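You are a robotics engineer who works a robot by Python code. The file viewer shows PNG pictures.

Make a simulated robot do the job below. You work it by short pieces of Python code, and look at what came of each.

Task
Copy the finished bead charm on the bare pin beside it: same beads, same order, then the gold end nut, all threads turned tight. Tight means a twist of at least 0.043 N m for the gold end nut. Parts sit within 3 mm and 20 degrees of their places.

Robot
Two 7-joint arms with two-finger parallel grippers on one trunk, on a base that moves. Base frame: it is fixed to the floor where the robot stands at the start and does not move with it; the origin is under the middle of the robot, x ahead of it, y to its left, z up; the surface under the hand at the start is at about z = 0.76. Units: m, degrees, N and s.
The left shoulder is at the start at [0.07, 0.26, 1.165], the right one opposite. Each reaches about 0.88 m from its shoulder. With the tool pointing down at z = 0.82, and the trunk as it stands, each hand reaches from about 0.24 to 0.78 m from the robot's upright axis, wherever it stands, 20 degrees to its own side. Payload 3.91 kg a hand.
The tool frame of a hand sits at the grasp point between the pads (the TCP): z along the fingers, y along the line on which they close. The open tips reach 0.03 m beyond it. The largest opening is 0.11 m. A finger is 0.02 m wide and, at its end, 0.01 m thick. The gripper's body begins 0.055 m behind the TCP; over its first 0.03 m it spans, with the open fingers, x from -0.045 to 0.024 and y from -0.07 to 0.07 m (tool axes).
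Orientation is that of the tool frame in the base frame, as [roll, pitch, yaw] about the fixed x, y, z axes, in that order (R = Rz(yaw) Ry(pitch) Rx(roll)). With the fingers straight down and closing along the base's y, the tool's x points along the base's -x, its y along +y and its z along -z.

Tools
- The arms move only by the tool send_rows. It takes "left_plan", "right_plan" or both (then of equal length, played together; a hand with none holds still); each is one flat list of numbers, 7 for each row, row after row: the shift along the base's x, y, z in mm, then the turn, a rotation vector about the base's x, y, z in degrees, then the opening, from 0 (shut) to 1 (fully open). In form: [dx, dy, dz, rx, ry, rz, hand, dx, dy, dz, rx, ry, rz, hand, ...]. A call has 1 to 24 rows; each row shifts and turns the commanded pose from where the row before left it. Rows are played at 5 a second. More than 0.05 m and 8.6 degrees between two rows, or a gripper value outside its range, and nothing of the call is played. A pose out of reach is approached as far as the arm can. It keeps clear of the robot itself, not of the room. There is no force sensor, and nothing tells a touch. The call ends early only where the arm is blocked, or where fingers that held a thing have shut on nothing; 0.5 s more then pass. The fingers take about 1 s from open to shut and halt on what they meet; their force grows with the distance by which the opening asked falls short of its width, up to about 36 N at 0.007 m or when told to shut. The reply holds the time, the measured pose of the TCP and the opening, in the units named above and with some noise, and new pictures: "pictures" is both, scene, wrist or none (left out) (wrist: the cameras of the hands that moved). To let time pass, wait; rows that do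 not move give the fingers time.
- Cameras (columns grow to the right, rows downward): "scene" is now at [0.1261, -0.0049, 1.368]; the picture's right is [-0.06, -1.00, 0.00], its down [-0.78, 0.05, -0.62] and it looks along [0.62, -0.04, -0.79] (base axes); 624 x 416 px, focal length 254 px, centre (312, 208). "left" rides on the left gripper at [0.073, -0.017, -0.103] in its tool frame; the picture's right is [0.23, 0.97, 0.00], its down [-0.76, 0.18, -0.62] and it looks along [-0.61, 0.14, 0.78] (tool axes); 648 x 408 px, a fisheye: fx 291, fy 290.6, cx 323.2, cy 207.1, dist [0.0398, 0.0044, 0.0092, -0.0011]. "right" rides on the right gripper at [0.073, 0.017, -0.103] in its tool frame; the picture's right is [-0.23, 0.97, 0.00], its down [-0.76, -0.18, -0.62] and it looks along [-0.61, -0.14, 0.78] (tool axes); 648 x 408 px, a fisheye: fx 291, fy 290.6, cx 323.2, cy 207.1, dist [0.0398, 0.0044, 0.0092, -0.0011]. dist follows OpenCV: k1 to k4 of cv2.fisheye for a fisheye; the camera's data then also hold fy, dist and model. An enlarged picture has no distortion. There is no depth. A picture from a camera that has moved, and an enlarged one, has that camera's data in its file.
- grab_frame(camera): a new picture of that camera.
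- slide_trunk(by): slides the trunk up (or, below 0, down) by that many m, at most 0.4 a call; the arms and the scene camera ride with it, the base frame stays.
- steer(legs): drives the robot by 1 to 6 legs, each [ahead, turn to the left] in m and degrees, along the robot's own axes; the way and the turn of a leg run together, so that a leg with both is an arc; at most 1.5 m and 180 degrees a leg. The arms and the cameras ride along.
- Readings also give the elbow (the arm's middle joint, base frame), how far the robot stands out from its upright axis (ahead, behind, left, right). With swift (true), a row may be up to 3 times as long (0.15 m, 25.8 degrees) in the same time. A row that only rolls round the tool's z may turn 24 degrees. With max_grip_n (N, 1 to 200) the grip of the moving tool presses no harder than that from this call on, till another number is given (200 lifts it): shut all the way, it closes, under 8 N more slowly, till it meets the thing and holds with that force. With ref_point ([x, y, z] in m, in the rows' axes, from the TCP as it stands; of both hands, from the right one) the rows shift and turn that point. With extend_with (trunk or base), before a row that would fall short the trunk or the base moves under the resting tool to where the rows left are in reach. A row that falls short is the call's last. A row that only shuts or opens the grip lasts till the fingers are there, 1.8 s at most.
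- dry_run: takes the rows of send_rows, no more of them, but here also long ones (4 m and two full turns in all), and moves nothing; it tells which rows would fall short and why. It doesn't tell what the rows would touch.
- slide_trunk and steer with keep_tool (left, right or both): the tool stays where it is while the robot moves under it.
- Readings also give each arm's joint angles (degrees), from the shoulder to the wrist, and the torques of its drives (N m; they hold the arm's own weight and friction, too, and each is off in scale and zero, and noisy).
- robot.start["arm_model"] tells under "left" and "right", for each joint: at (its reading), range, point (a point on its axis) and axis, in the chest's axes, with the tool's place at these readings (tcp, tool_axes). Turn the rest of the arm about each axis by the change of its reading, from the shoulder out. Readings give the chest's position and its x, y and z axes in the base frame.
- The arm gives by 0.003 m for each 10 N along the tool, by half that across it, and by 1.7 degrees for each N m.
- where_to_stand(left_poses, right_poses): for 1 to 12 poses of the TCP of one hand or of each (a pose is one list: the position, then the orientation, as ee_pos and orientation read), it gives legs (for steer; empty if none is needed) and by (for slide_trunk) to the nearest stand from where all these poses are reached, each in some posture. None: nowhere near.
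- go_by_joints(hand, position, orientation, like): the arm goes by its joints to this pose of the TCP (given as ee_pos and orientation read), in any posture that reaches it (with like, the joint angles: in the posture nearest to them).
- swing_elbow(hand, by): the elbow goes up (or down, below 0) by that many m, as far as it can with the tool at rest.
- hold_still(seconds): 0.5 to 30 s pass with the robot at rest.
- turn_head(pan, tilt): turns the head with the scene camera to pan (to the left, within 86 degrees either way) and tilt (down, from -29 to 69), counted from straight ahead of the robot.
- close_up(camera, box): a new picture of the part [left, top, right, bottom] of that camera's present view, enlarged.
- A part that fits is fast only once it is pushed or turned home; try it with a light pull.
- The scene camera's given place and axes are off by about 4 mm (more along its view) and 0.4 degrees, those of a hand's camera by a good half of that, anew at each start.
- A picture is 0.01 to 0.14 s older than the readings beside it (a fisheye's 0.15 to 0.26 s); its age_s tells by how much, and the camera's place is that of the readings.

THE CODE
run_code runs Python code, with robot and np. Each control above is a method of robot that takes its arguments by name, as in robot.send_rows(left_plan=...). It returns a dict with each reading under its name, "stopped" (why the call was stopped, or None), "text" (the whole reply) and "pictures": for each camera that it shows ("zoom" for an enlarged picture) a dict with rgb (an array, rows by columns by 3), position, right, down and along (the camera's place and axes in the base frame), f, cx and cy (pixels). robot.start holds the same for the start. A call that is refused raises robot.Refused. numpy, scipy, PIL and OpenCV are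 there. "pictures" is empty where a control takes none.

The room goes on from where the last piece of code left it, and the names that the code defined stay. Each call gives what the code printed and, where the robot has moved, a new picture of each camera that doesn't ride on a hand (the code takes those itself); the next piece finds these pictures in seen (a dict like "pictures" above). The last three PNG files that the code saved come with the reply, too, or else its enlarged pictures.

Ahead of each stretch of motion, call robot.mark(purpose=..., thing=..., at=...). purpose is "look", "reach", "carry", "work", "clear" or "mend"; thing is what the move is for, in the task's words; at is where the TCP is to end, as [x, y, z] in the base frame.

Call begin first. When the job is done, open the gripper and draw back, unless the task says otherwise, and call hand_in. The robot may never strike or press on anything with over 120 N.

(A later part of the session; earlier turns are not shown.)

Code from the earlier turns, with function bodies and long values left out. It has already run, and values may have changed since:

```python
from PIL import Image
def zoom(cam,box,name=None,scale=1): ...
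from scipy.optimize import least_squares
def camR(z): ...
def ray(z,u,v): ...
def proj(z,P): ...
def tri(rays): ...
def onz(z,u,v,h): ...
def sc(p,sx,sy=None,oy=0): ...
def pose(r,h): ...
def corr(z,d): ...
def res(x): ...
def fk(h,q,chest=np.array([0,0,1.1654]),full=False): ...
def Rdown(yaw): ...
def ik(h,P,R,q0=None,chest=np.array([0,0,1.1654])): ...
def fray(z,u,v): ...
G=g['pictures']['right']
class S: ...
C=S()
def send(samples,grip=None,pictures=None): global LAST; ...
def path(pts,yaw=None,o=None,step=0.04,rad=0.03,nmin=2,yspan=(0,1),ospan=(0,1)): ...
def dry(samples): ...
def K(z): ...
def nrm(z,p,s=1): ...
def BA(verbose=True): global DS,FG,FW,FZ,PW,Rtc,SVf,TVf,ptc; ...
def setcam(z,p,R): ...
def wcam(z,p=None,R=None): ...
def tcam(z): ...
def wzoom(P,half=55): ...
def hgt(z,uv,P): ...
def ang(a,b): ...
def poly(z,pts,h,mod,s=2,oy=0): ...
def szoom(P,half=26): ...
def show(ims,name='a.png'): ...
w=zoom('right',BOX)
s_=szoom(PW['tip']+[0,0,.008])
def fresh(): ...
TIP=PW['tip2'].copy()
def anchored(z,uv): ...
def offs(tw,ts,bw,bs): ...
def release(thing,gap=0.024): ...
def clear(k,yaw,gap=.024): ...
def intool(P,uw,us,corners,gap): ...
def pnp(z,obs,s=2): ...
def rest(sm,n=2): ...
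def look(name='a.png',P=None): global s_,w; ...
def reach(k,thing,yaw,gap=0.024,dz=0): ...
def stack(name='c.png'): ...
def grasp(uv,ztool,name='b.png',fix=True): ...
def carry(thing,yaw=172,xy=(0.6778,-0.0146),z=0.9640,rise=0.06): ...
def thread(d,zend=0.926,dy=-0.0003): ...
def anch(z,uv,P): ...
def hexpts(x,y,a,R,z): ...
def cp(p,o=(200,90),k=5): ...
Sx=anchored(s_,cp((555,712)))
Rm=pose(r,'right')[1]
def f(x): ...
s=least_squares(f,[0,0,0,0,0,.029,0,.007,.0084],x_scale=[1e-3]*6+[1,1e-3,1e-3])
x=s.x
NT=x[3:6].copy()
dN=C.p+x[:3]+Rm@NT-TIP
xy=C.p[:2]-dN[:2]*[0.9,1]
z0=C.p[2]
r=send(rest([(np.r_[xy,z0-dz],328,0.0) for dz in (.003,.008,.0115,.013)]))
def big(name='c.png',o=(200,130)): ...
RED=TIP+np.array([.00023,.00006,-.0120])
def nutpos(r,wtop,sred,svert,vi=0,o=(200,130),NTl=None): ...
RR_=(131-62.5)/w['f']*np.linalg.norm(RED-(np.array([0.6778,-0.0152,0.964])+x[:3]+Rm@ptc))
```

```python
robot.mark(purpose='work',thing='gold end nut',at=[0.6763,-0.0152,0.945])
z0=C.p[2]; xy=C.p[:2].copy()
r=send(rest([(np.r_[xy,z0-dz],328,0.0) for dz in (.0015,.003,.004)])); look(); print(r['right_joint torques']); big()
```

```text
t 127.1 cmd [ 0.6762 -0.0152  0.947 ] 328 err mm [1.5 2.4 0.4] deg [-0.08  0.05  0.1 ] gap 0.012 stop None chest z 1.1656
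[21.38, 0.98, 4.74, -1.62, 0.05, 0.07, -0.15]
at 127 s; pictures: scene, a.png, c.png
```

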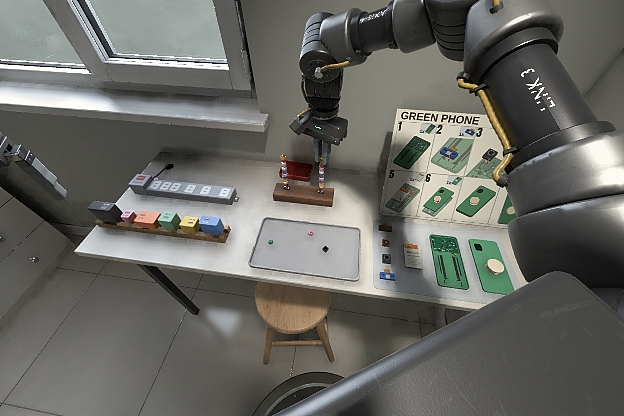

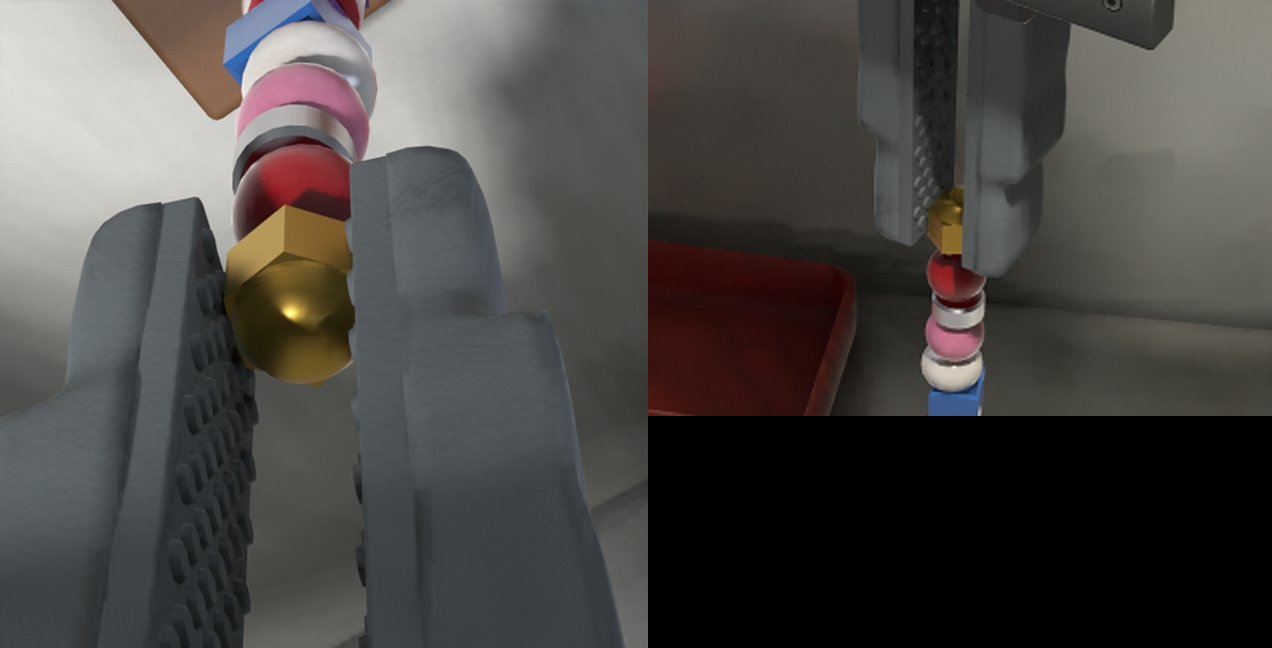

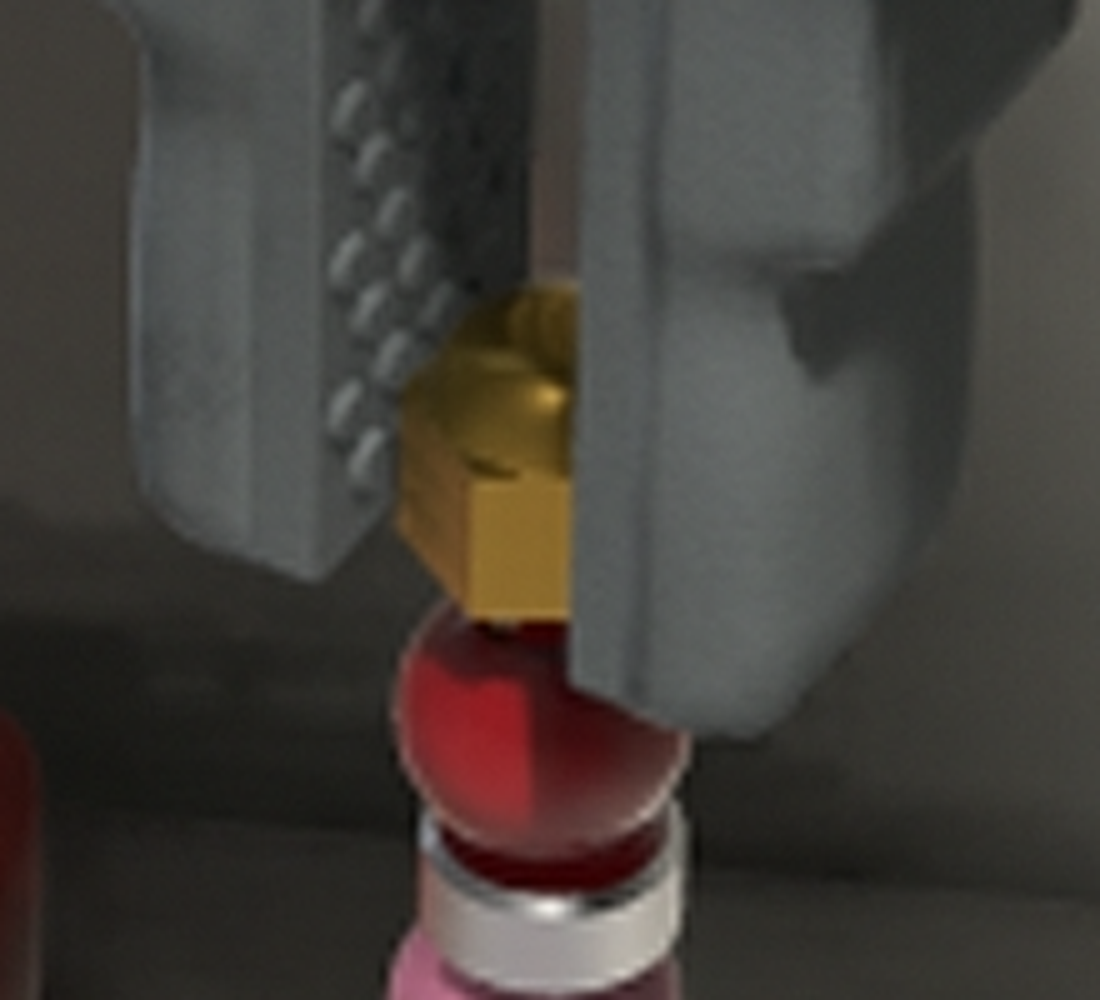

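```python
def screw(y1,pitch=0.0005,e=None,stepdeg=8.3,nrest=1):
    e=np.r_[NT[:2],0] if e is None else e
    c=C.p+Rdown(C.yaw)@e; y0=C.yaw; n=int(np.ceil(abs(y1-y0)/stepdeg))
    return send(rest([(c-Rdown(y)@e+[0,0,pitch*(y-y0)/360],y,0.0) for y in np.linspace(y0,y1,n+1)[1:]],nrest))
r=screw(176); look(); print(r['right_joint torques'],r['right_joint angles']); big()
```

```text
t 131.3 cmd [ 0.6775 -0.0156  0.9468] 176.0 err mm [0.5 1.1 0.6] deg [0.11 0.09 0.1 ] gap 0.012 stop None chest z 1.1645
[20.61, 0.9, 6.6, -1.99, -0.08, -0.04, -0.04] [108.0, 23.1, -119.7, 73.7, -72.8, 22.2, -14.4]
at 131 s; pictures: scene, a.png, c.png
```

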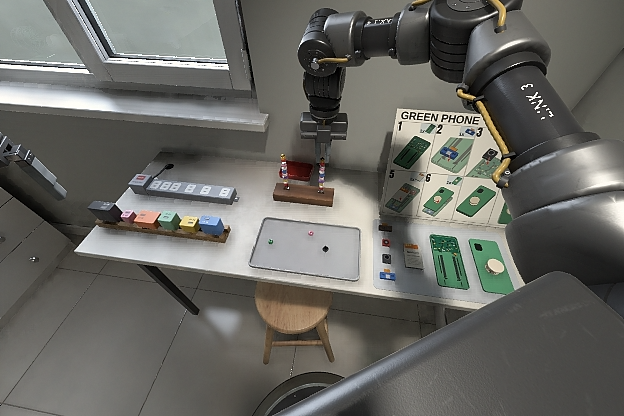

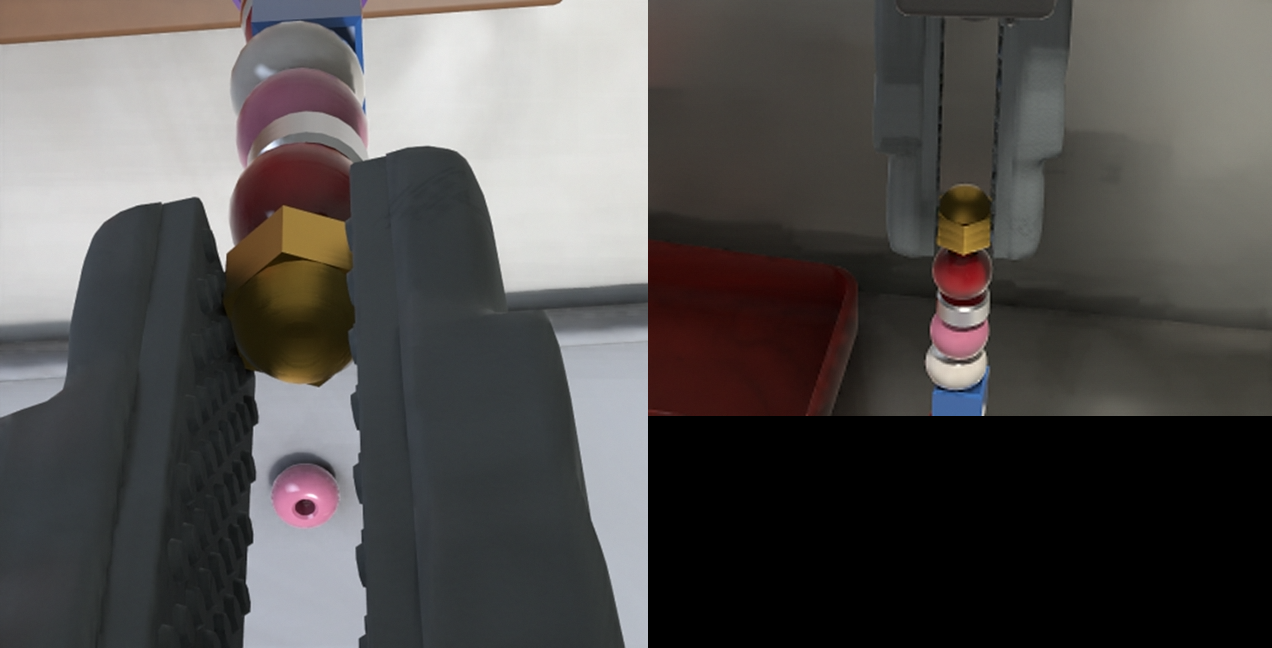

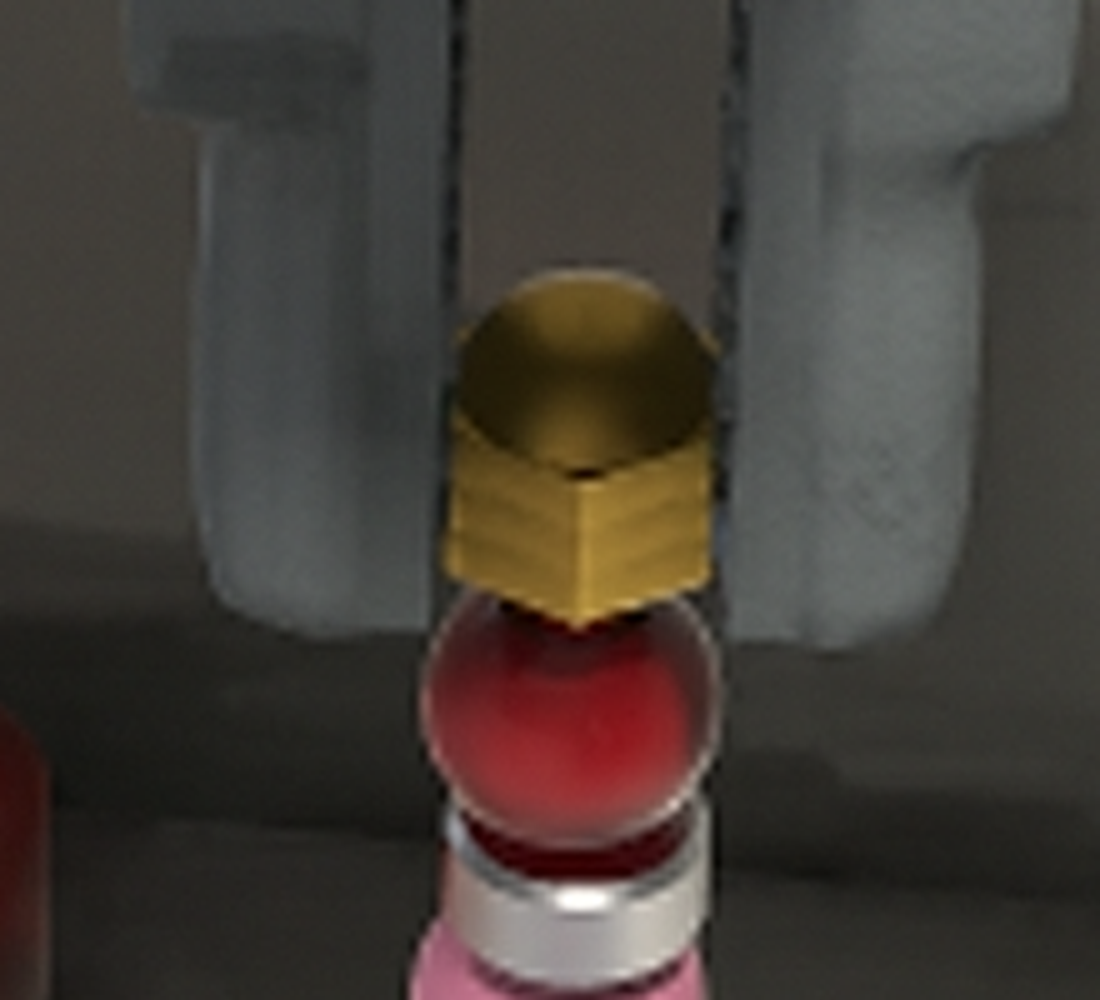

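```python
def screw(y1,pitch=0.0005,e=None,stepdeg=8.3,nrest=1,shift=(0,0,0)):
    e=np.r_[NT[:2],0] if e is None else e
    c=C.p+Rdown(C.yaw)@e+np.array(shift); y0=C.yaw; n=int(np.ceil(abs(y1-y0)/stepdeg))
    return send(rest([(c-Rdown(y)@e+[0,0,pitch*(y-y0)/360],y,0.0) for y in np.linspace(y0,y1,n+1)[1:]],nrest))
r=screw(2,pitch=0.0007,shift=(-0.0002,0.0003,0)); look(); print(r['right_joint torques'],r['right_joint angles']); big(); stack('b.png')
```

```text
t 135.8 cmd [ 0.6759 -0.0153  0.9465] 2.0 err mm [0.4 1.2 0.8] deg [-0.11  0.2   0.  ] gap 0.012 stop None chest z 1.1641
[21.91, 1.09, 6.35, -1.92, -0.09, -0.12, -0.05] [107.3, 23.3, -117.9, 73.6, -74.5, 21.1, 159.5]
at 136 s; pictures: scene, a.png, c.png, b.png
```

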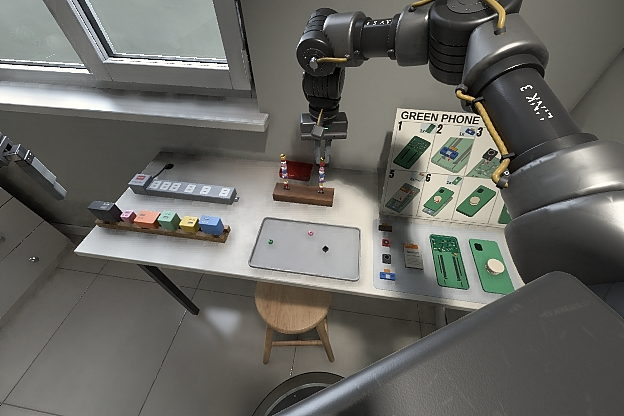

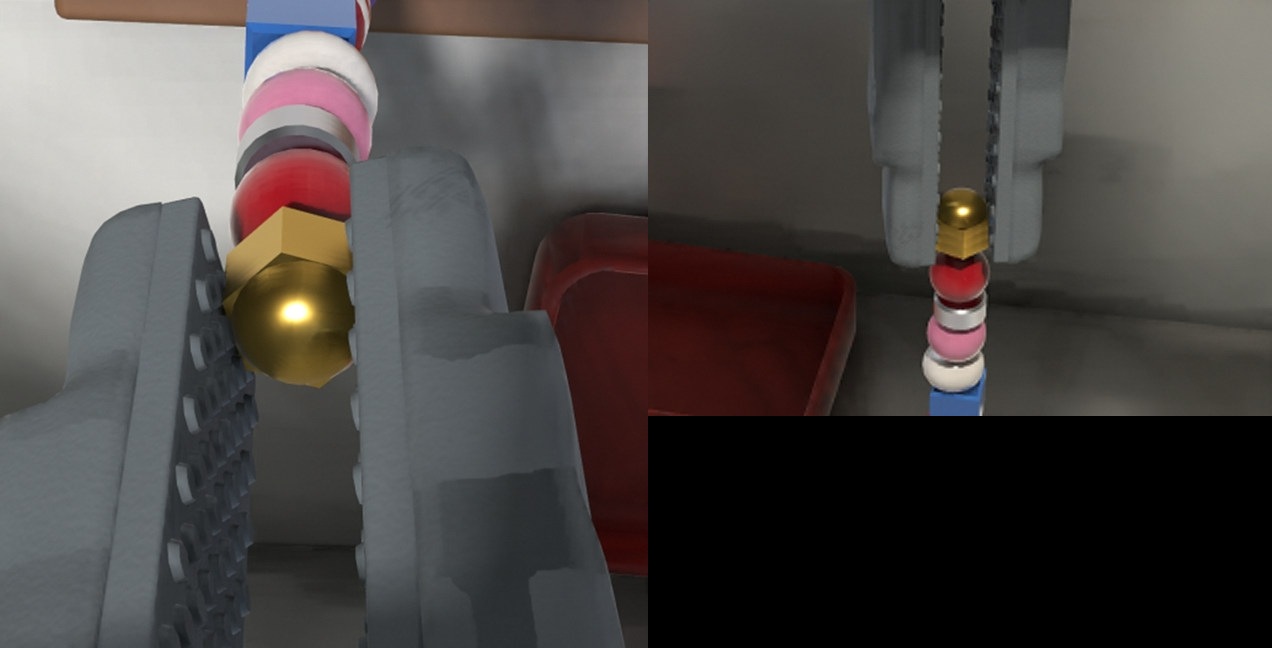

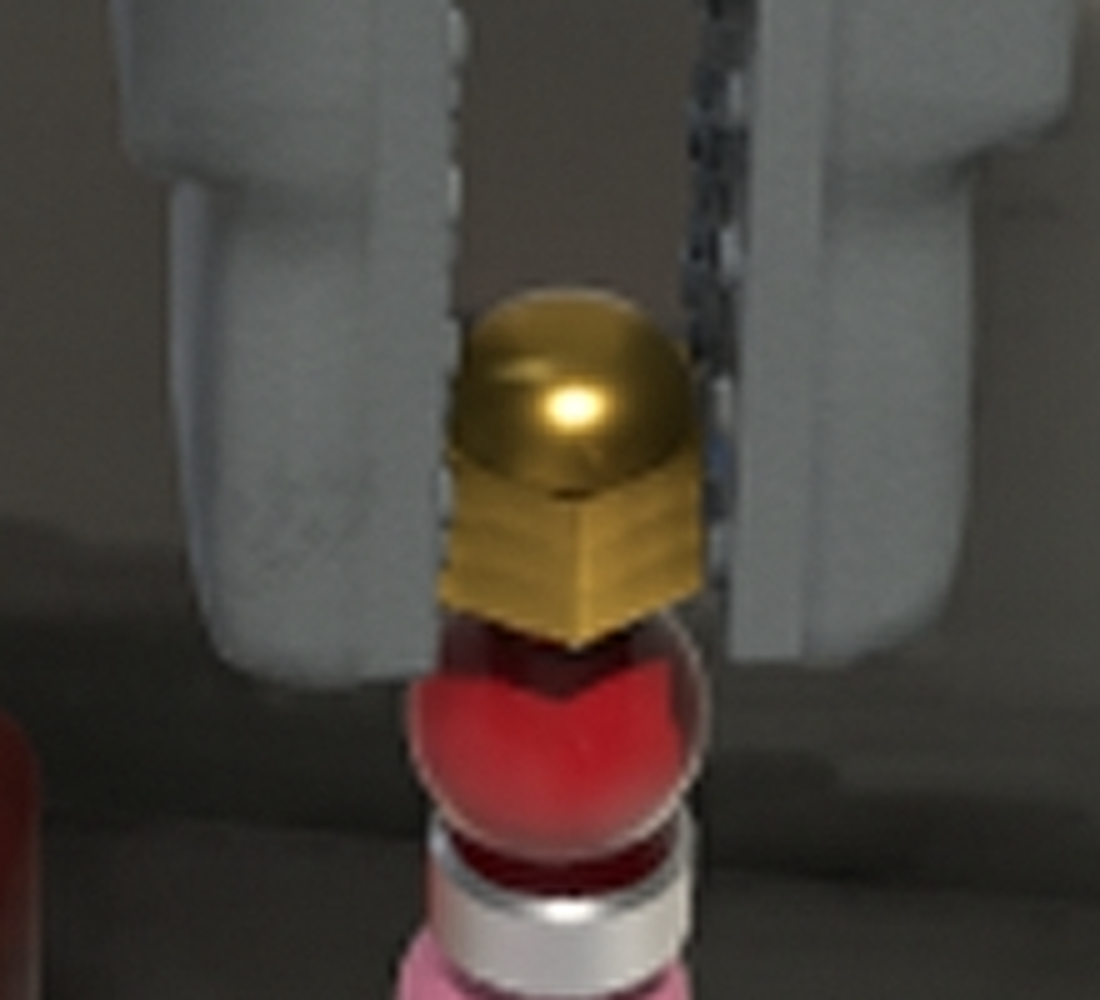

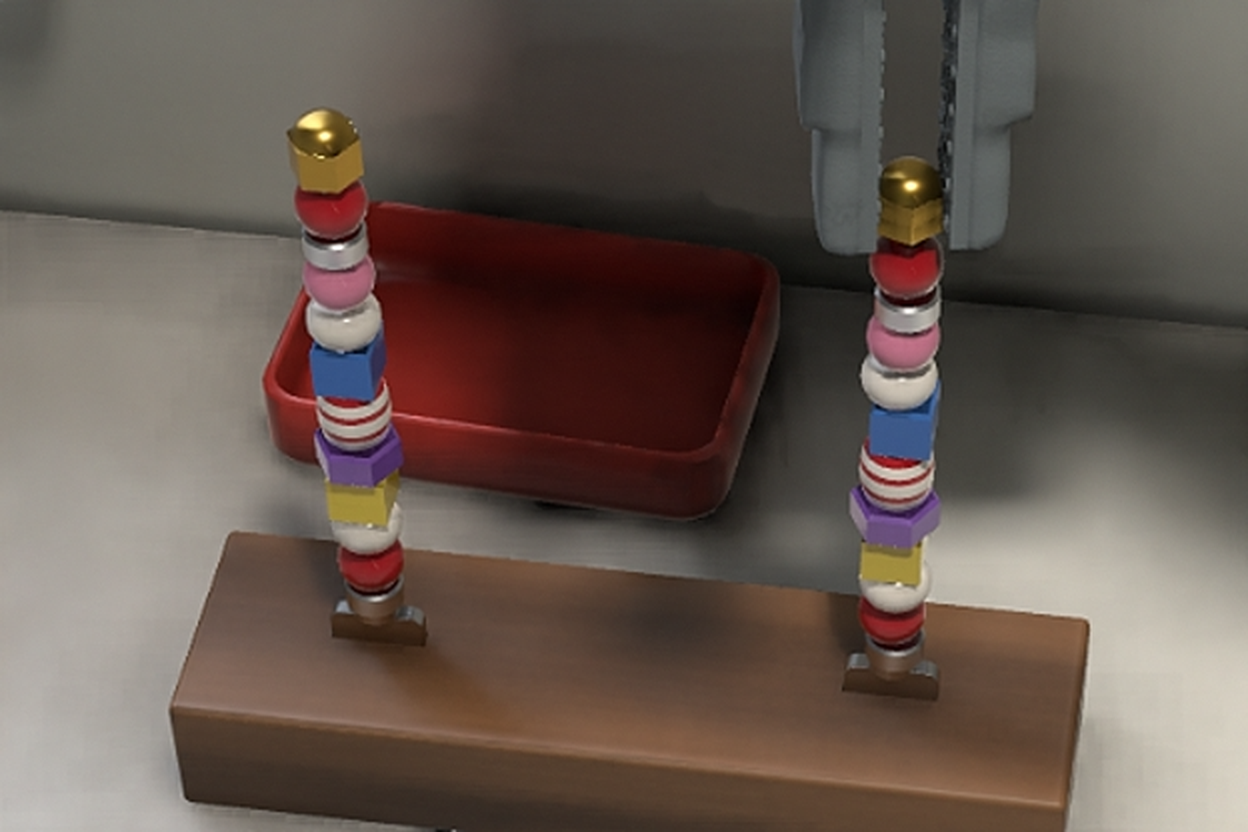

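```python
p0=C.p.copy()
r=send(rest([(p0+[0,0,.0012],2,0.0),(p0+[0,0,.0024],2,0.0)],1)); look(); print(r['right_joint torques']); big()
```

```text
t 136.5 cmd [ 0.6759 -0.0153  0.9489] 2 err mm [ 0.7  1.1 -0.3] deg [-0.1  0.1  0. ] gap 0.012 stop None chest z 1.1641
[22.64, -0.09, 5.87, -2.2, -0.28, -0.1, -0.12]
at 137 s; pictures: scene, a.png, c.png
```

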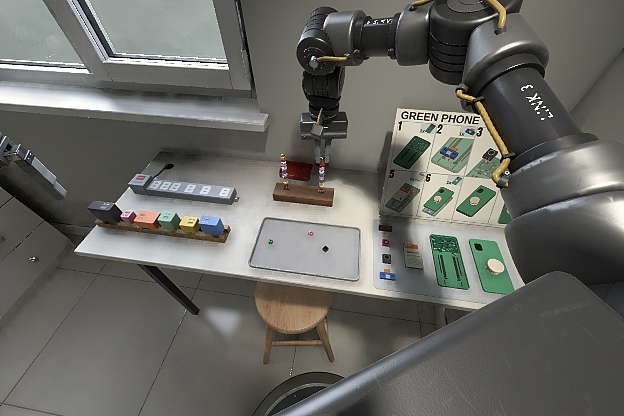

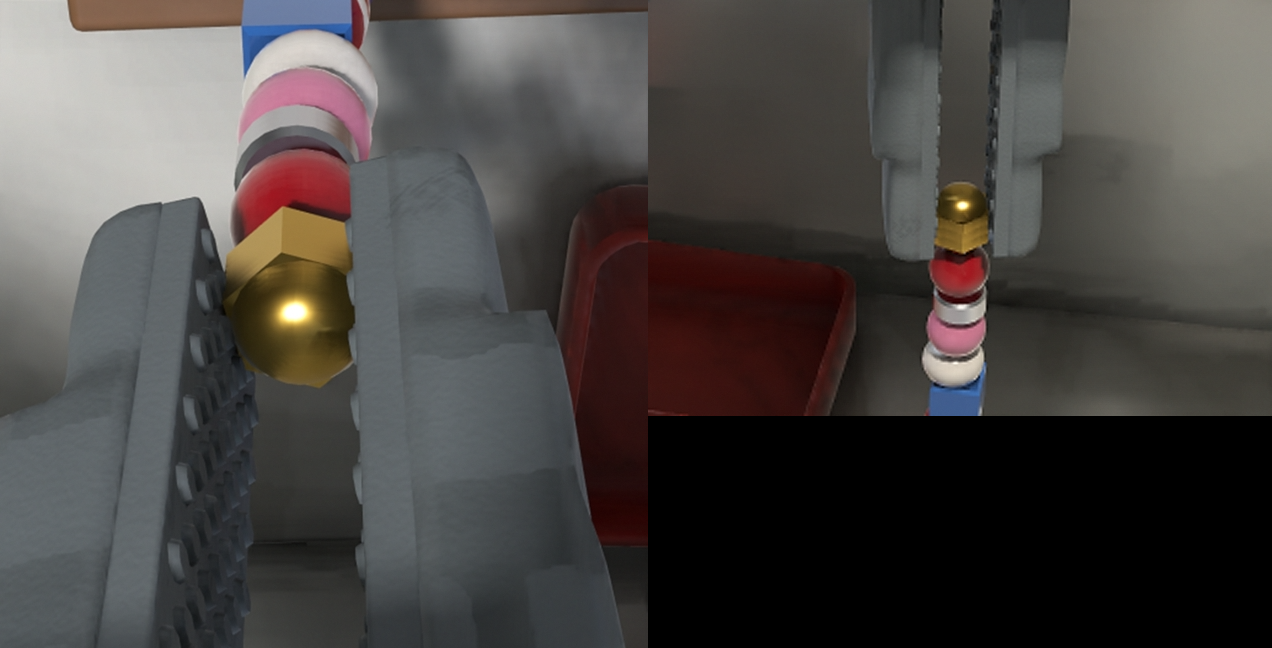

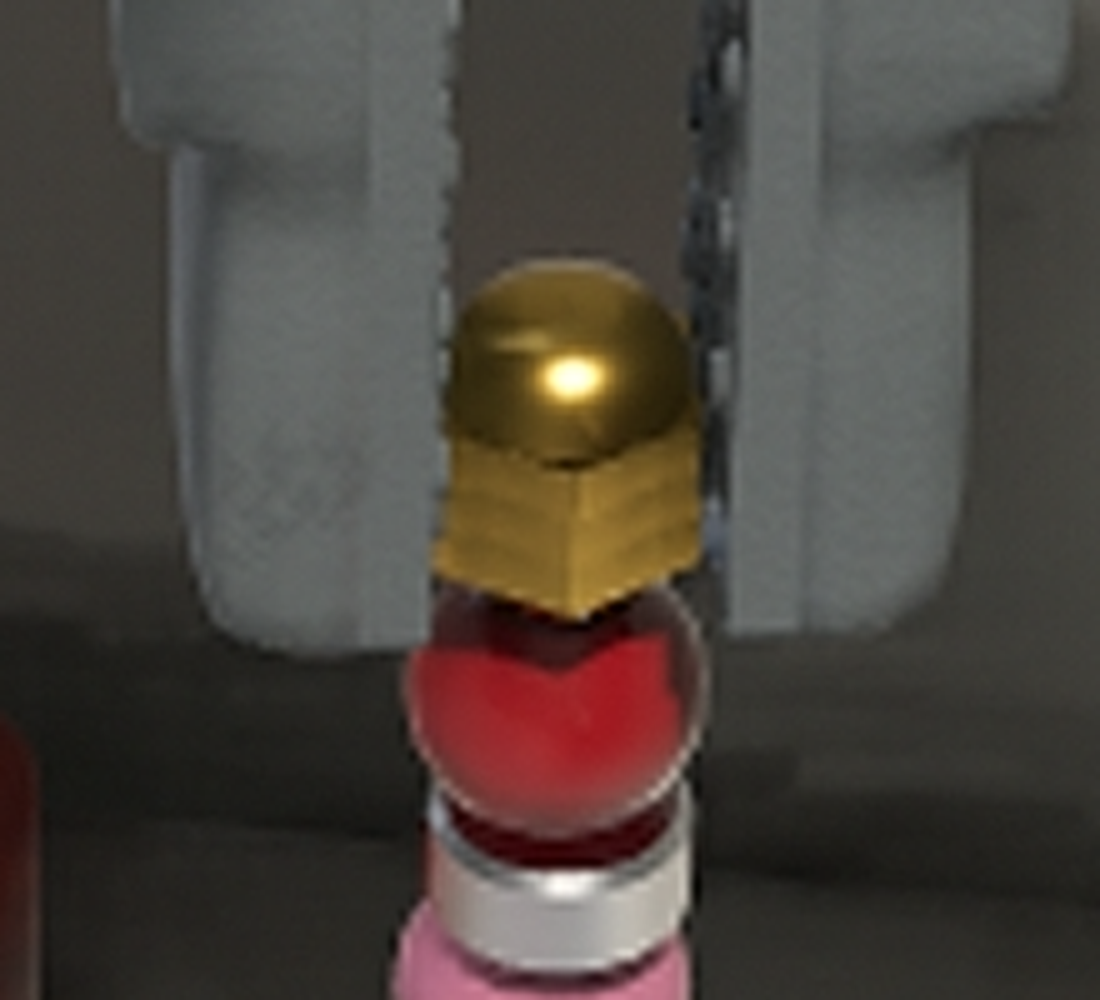

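```python
def roll(y1,o,p=None,y0=None,stepdeg=23.5):
    p=C.p.copy() if p is None else p; y0=C.yaw if y0 is None else y0; n=int(np.ceil(abs(y1-y0)/stepdeg))
    return [(p,y,o) for y in np.linspace(y0,y1,n+1)[1:]]
def rewind(pc,y1,pre=[]):
    robot.mark(purpose='work',thing='gold end nut',at=[float(v) for v in pc]); o=0.024/.11
    p=pre[-1][0] if pre else C.p.copy()
    return send(rest(pre+[(p,C.yaw,o),(pc,C.yaw+6,o)]+roll(y1,o,pc,C.yaw+6),2))
pl=np.r_[C.p[:2],0.9471]
r=rewind(np.array([0.6767,-0.0151,0.9469]),303,pre=[(pl,2,0.0),(pl,2,0.0)]); look(); print(r['right_joint torques'],r['right_joint angles']); big()
```

```text
t 141.0 cmd [ 0.6767 -0.0151  0.9469] 303.0 err mm [-0.2  0.7  1.5] deg [0.03 0.14 0.  ] gap 0.0239 stop None chest z 1.1648
[22.62, 1.01, 5.74, -2.32, -0.05, -0.11, -0.04] [111.3, 21.6, -127.5, 76.2, -65.9, 26.0, -137.2]
at 141 s; pictures: scene, a.png, c.png
```

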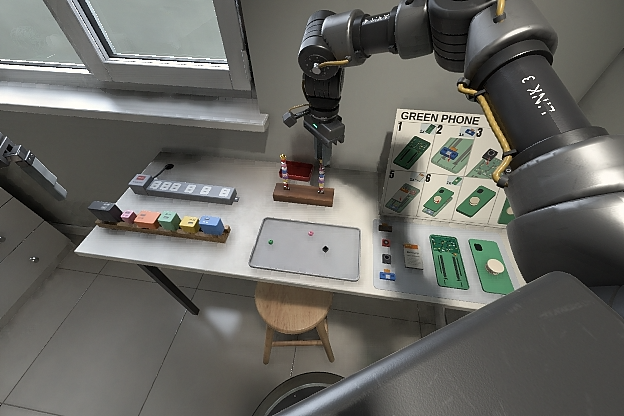

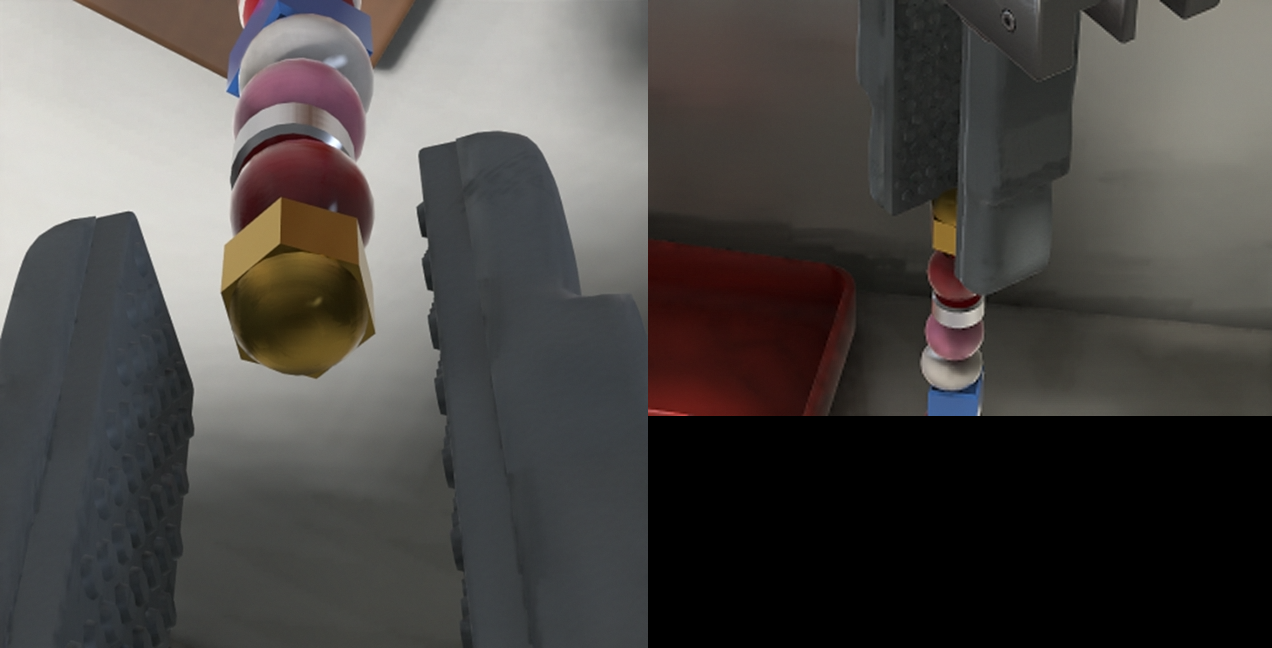

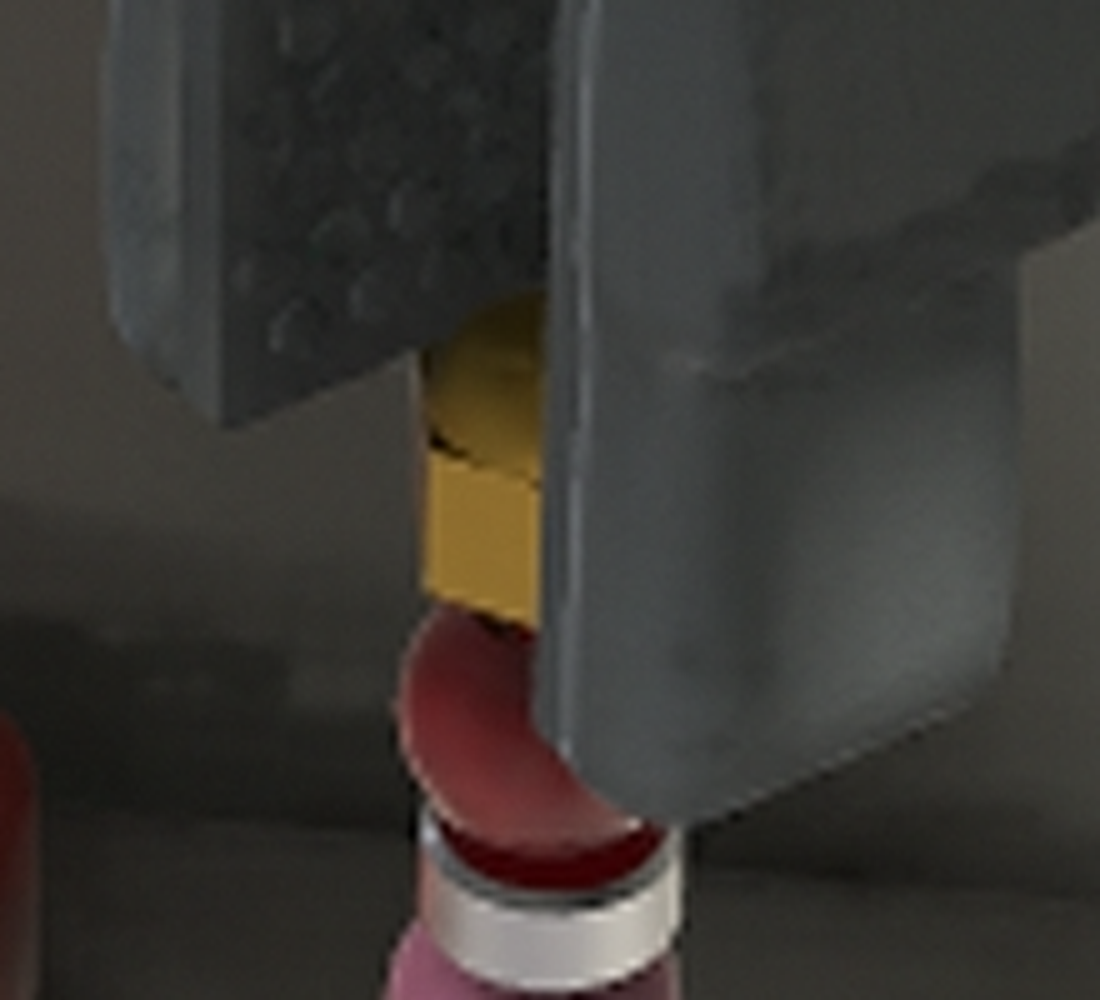

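```python
def stroke(y1,dz=-0.0006,stepdeg=20):
    p=C.p+[0,0,dz]
    return send(rest([(C.p.copy(),C.yaw,0.0),(p,C.yaw-7,0.0)]+roll(y1,0.0,p,C.yaw-7,stepdeg),3))
r=stroke(2); look(); print(r['right_joint torques'],r['right_joint angles']); big(); stack('b.png')
```

```text
t 146.1 cmd [ 0.6767 -0.0151  0.9463] 2.0 err mm [-0.8  2.6  0.1] deg [-0.09 -0.3  -0.1 ] gap 0.012 stop None chest z 1.1657
[22.63, 1.31, 6.47, -1.92, -0.05, 0.04, -0.07] [107.0, 23.3, -117.3, 73.6, -74.8, 20.5, 159.4]
at 146 s; pictures: scene, a.png, c.png, b.png
```

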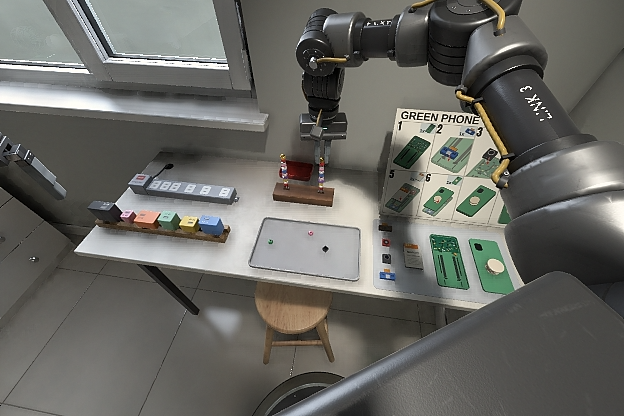

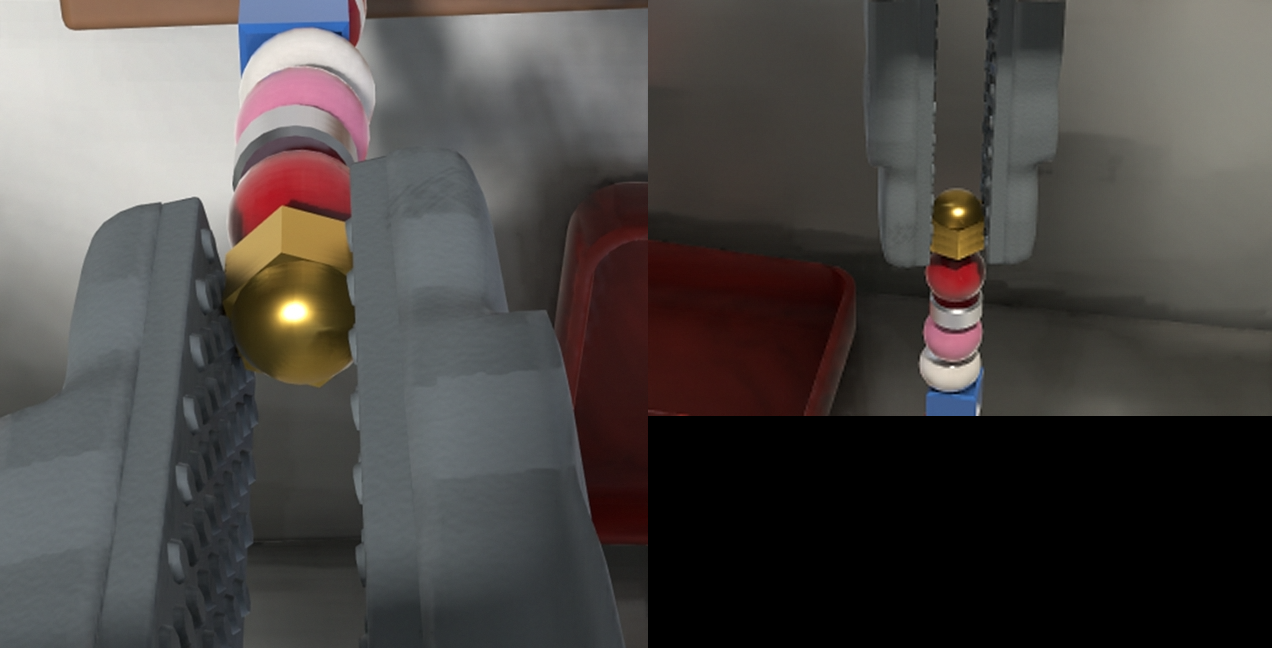

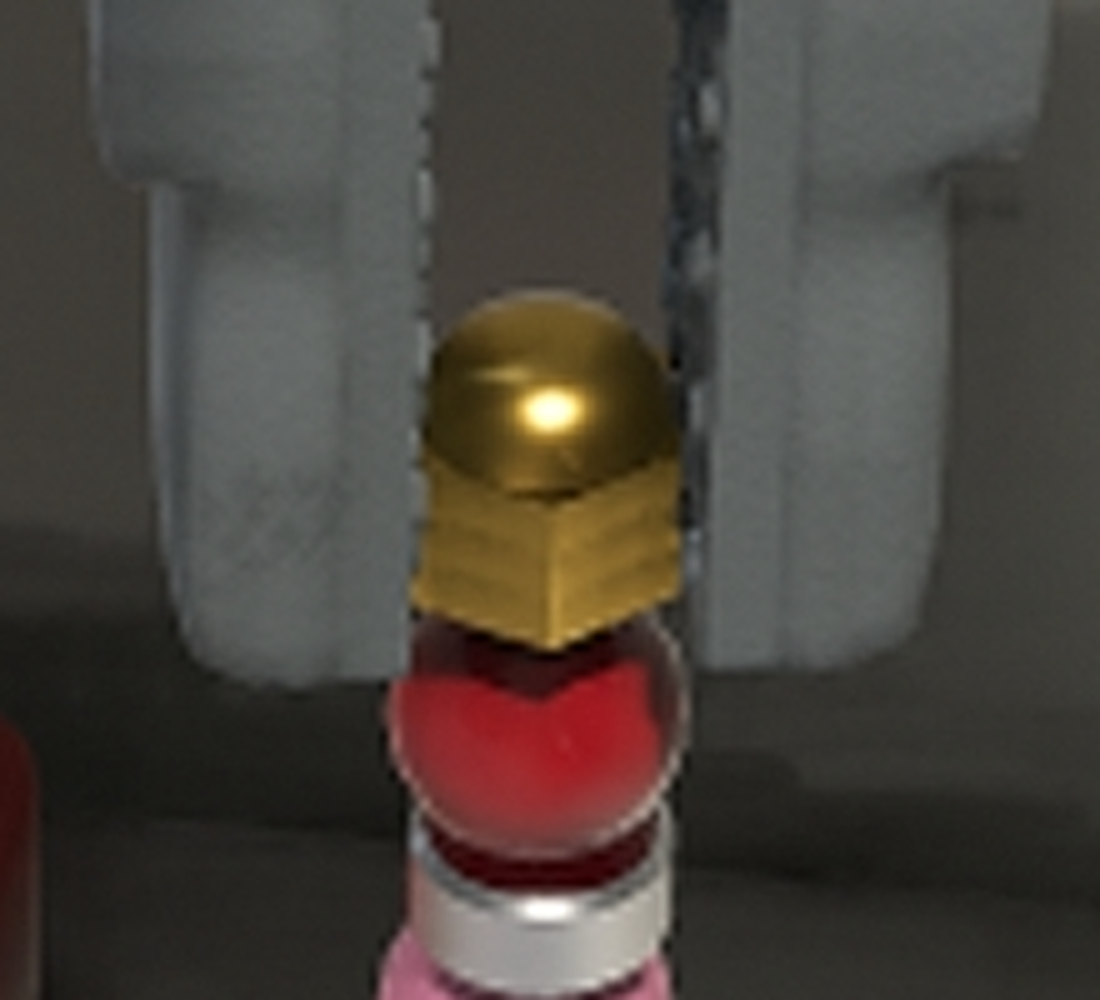

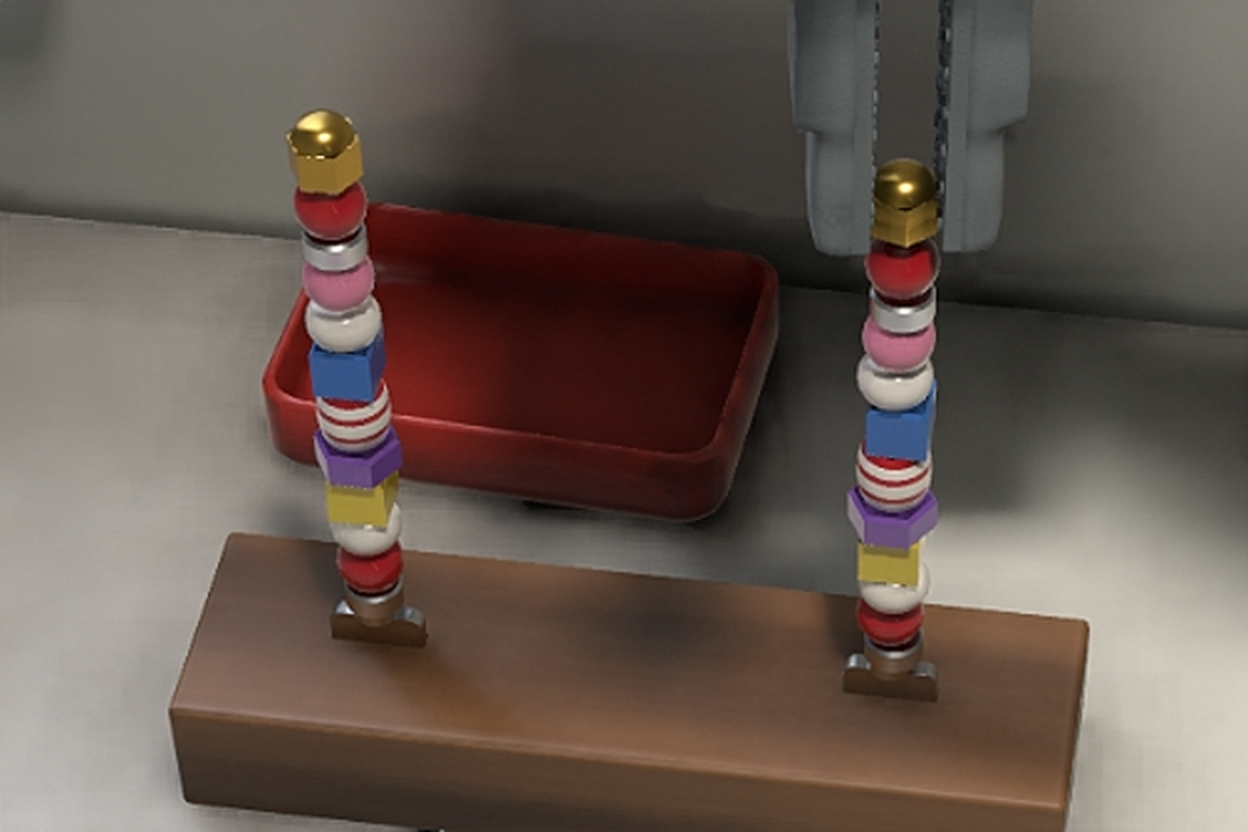

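```python
def pair(name='c.png'):
    seen['scene']=robot.grab_frame(camera='scene')['pictures']['scene']
    a=szoom(np.array([0.696,0.0949,0.912])); b=szoom(np.array([0.6772,-0.0138,0.912]))
    ims=[np.array(Image.fromarray(z['rgb'][108:308,250:374]).resize((620,1000),Image.LANCZOS)) for z in (a,b)]; show(ims,name); return a,b
pa,pb=pair()
wS=zoom('right',[float(v) for v in np.r_[proj(wcam(G),[0.696,0.0949,0.912])-40,proj(wcam(G),[0.696,0.0949,0.912])+40]],'b.png',1.5)
```

```text
at 146 s; pictures: c.png, b.png
```

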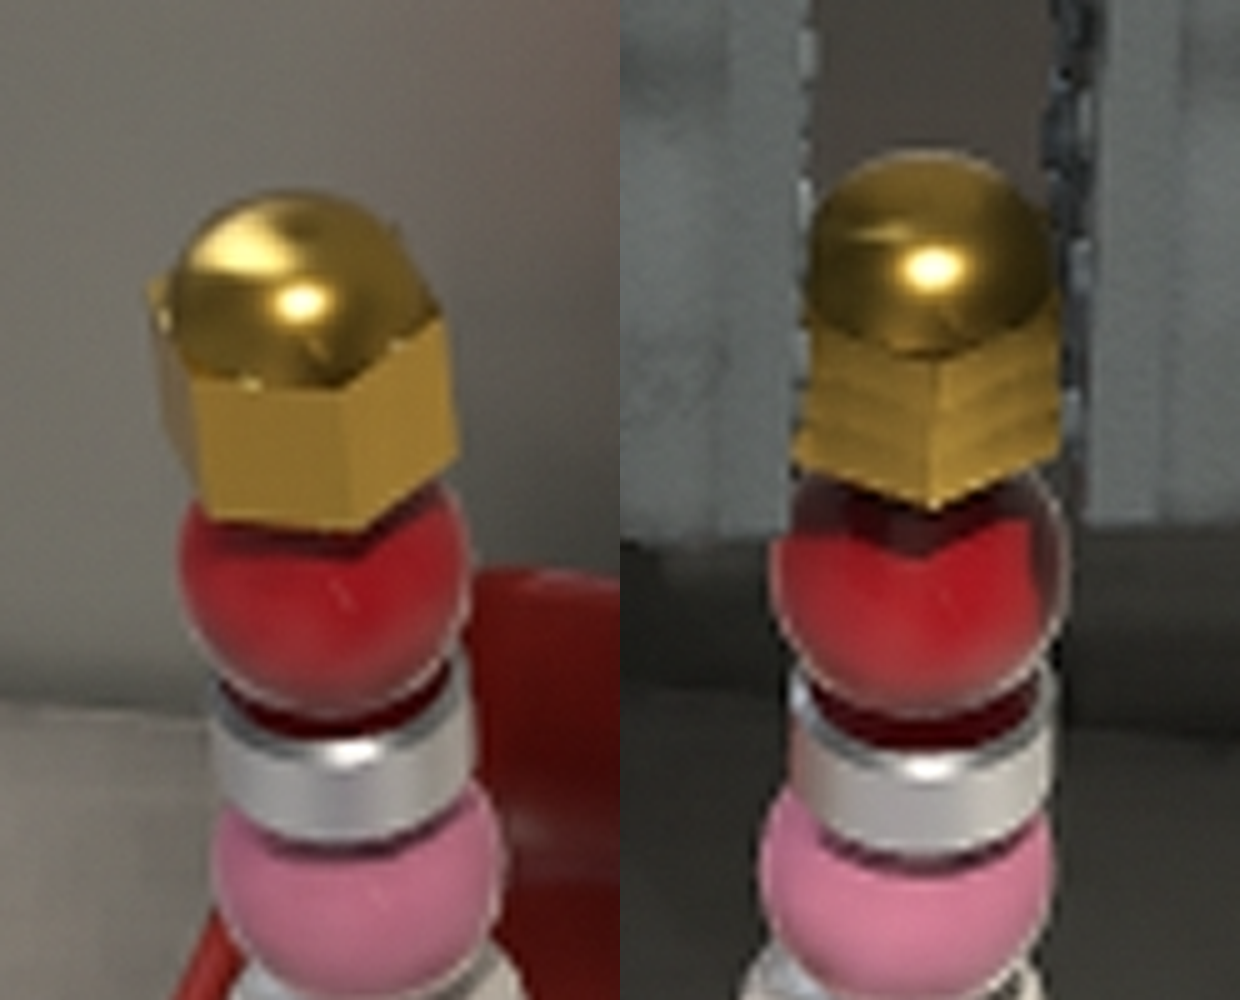

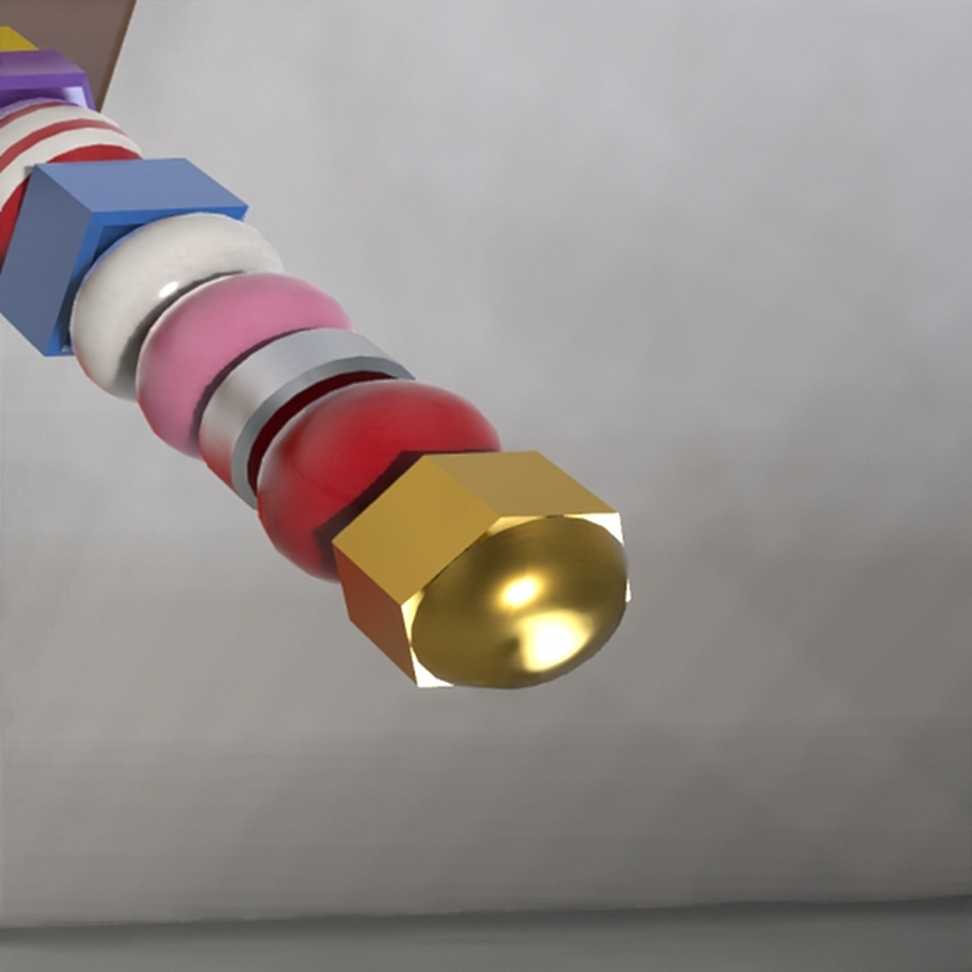

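```python
def cycle(z,y0=302.5,y1=2):
    global r
    r=rewind(np.array([0.6769,-0.0154,z]),y0); look('a.png')
    r=stroke(y1); look('b.png'); print(r['right_joint torques'],r['right_joint angles']); pair()
cycle(0.9464)
```

```text
t 150.1 cmd [ 0.6769 -0.0154  0.9464] 302.5 err mm [0.9 1.4 0.3] deg [-0.08 -0.05 -0.1 ] gap 0.0235 stop None chest z 1.1647
t 155.3 cmd [ 0.6769 -0.0154  0.9458] 2.0 err mm [ 0.7  2.1 -0.2] deg [-0.2  -0.01 -0.1 ] gap 0.0114 stop None chest z 1.1647
[21.98, 1.38, 6.04, -1.79, -0.21, 0.14, -0.02] [106.8, 23.2, -117.3, 73.2, -74.9, 20.6, 159.2]
at 155 s; pictures: scene, a.png, b.png, c.png
```

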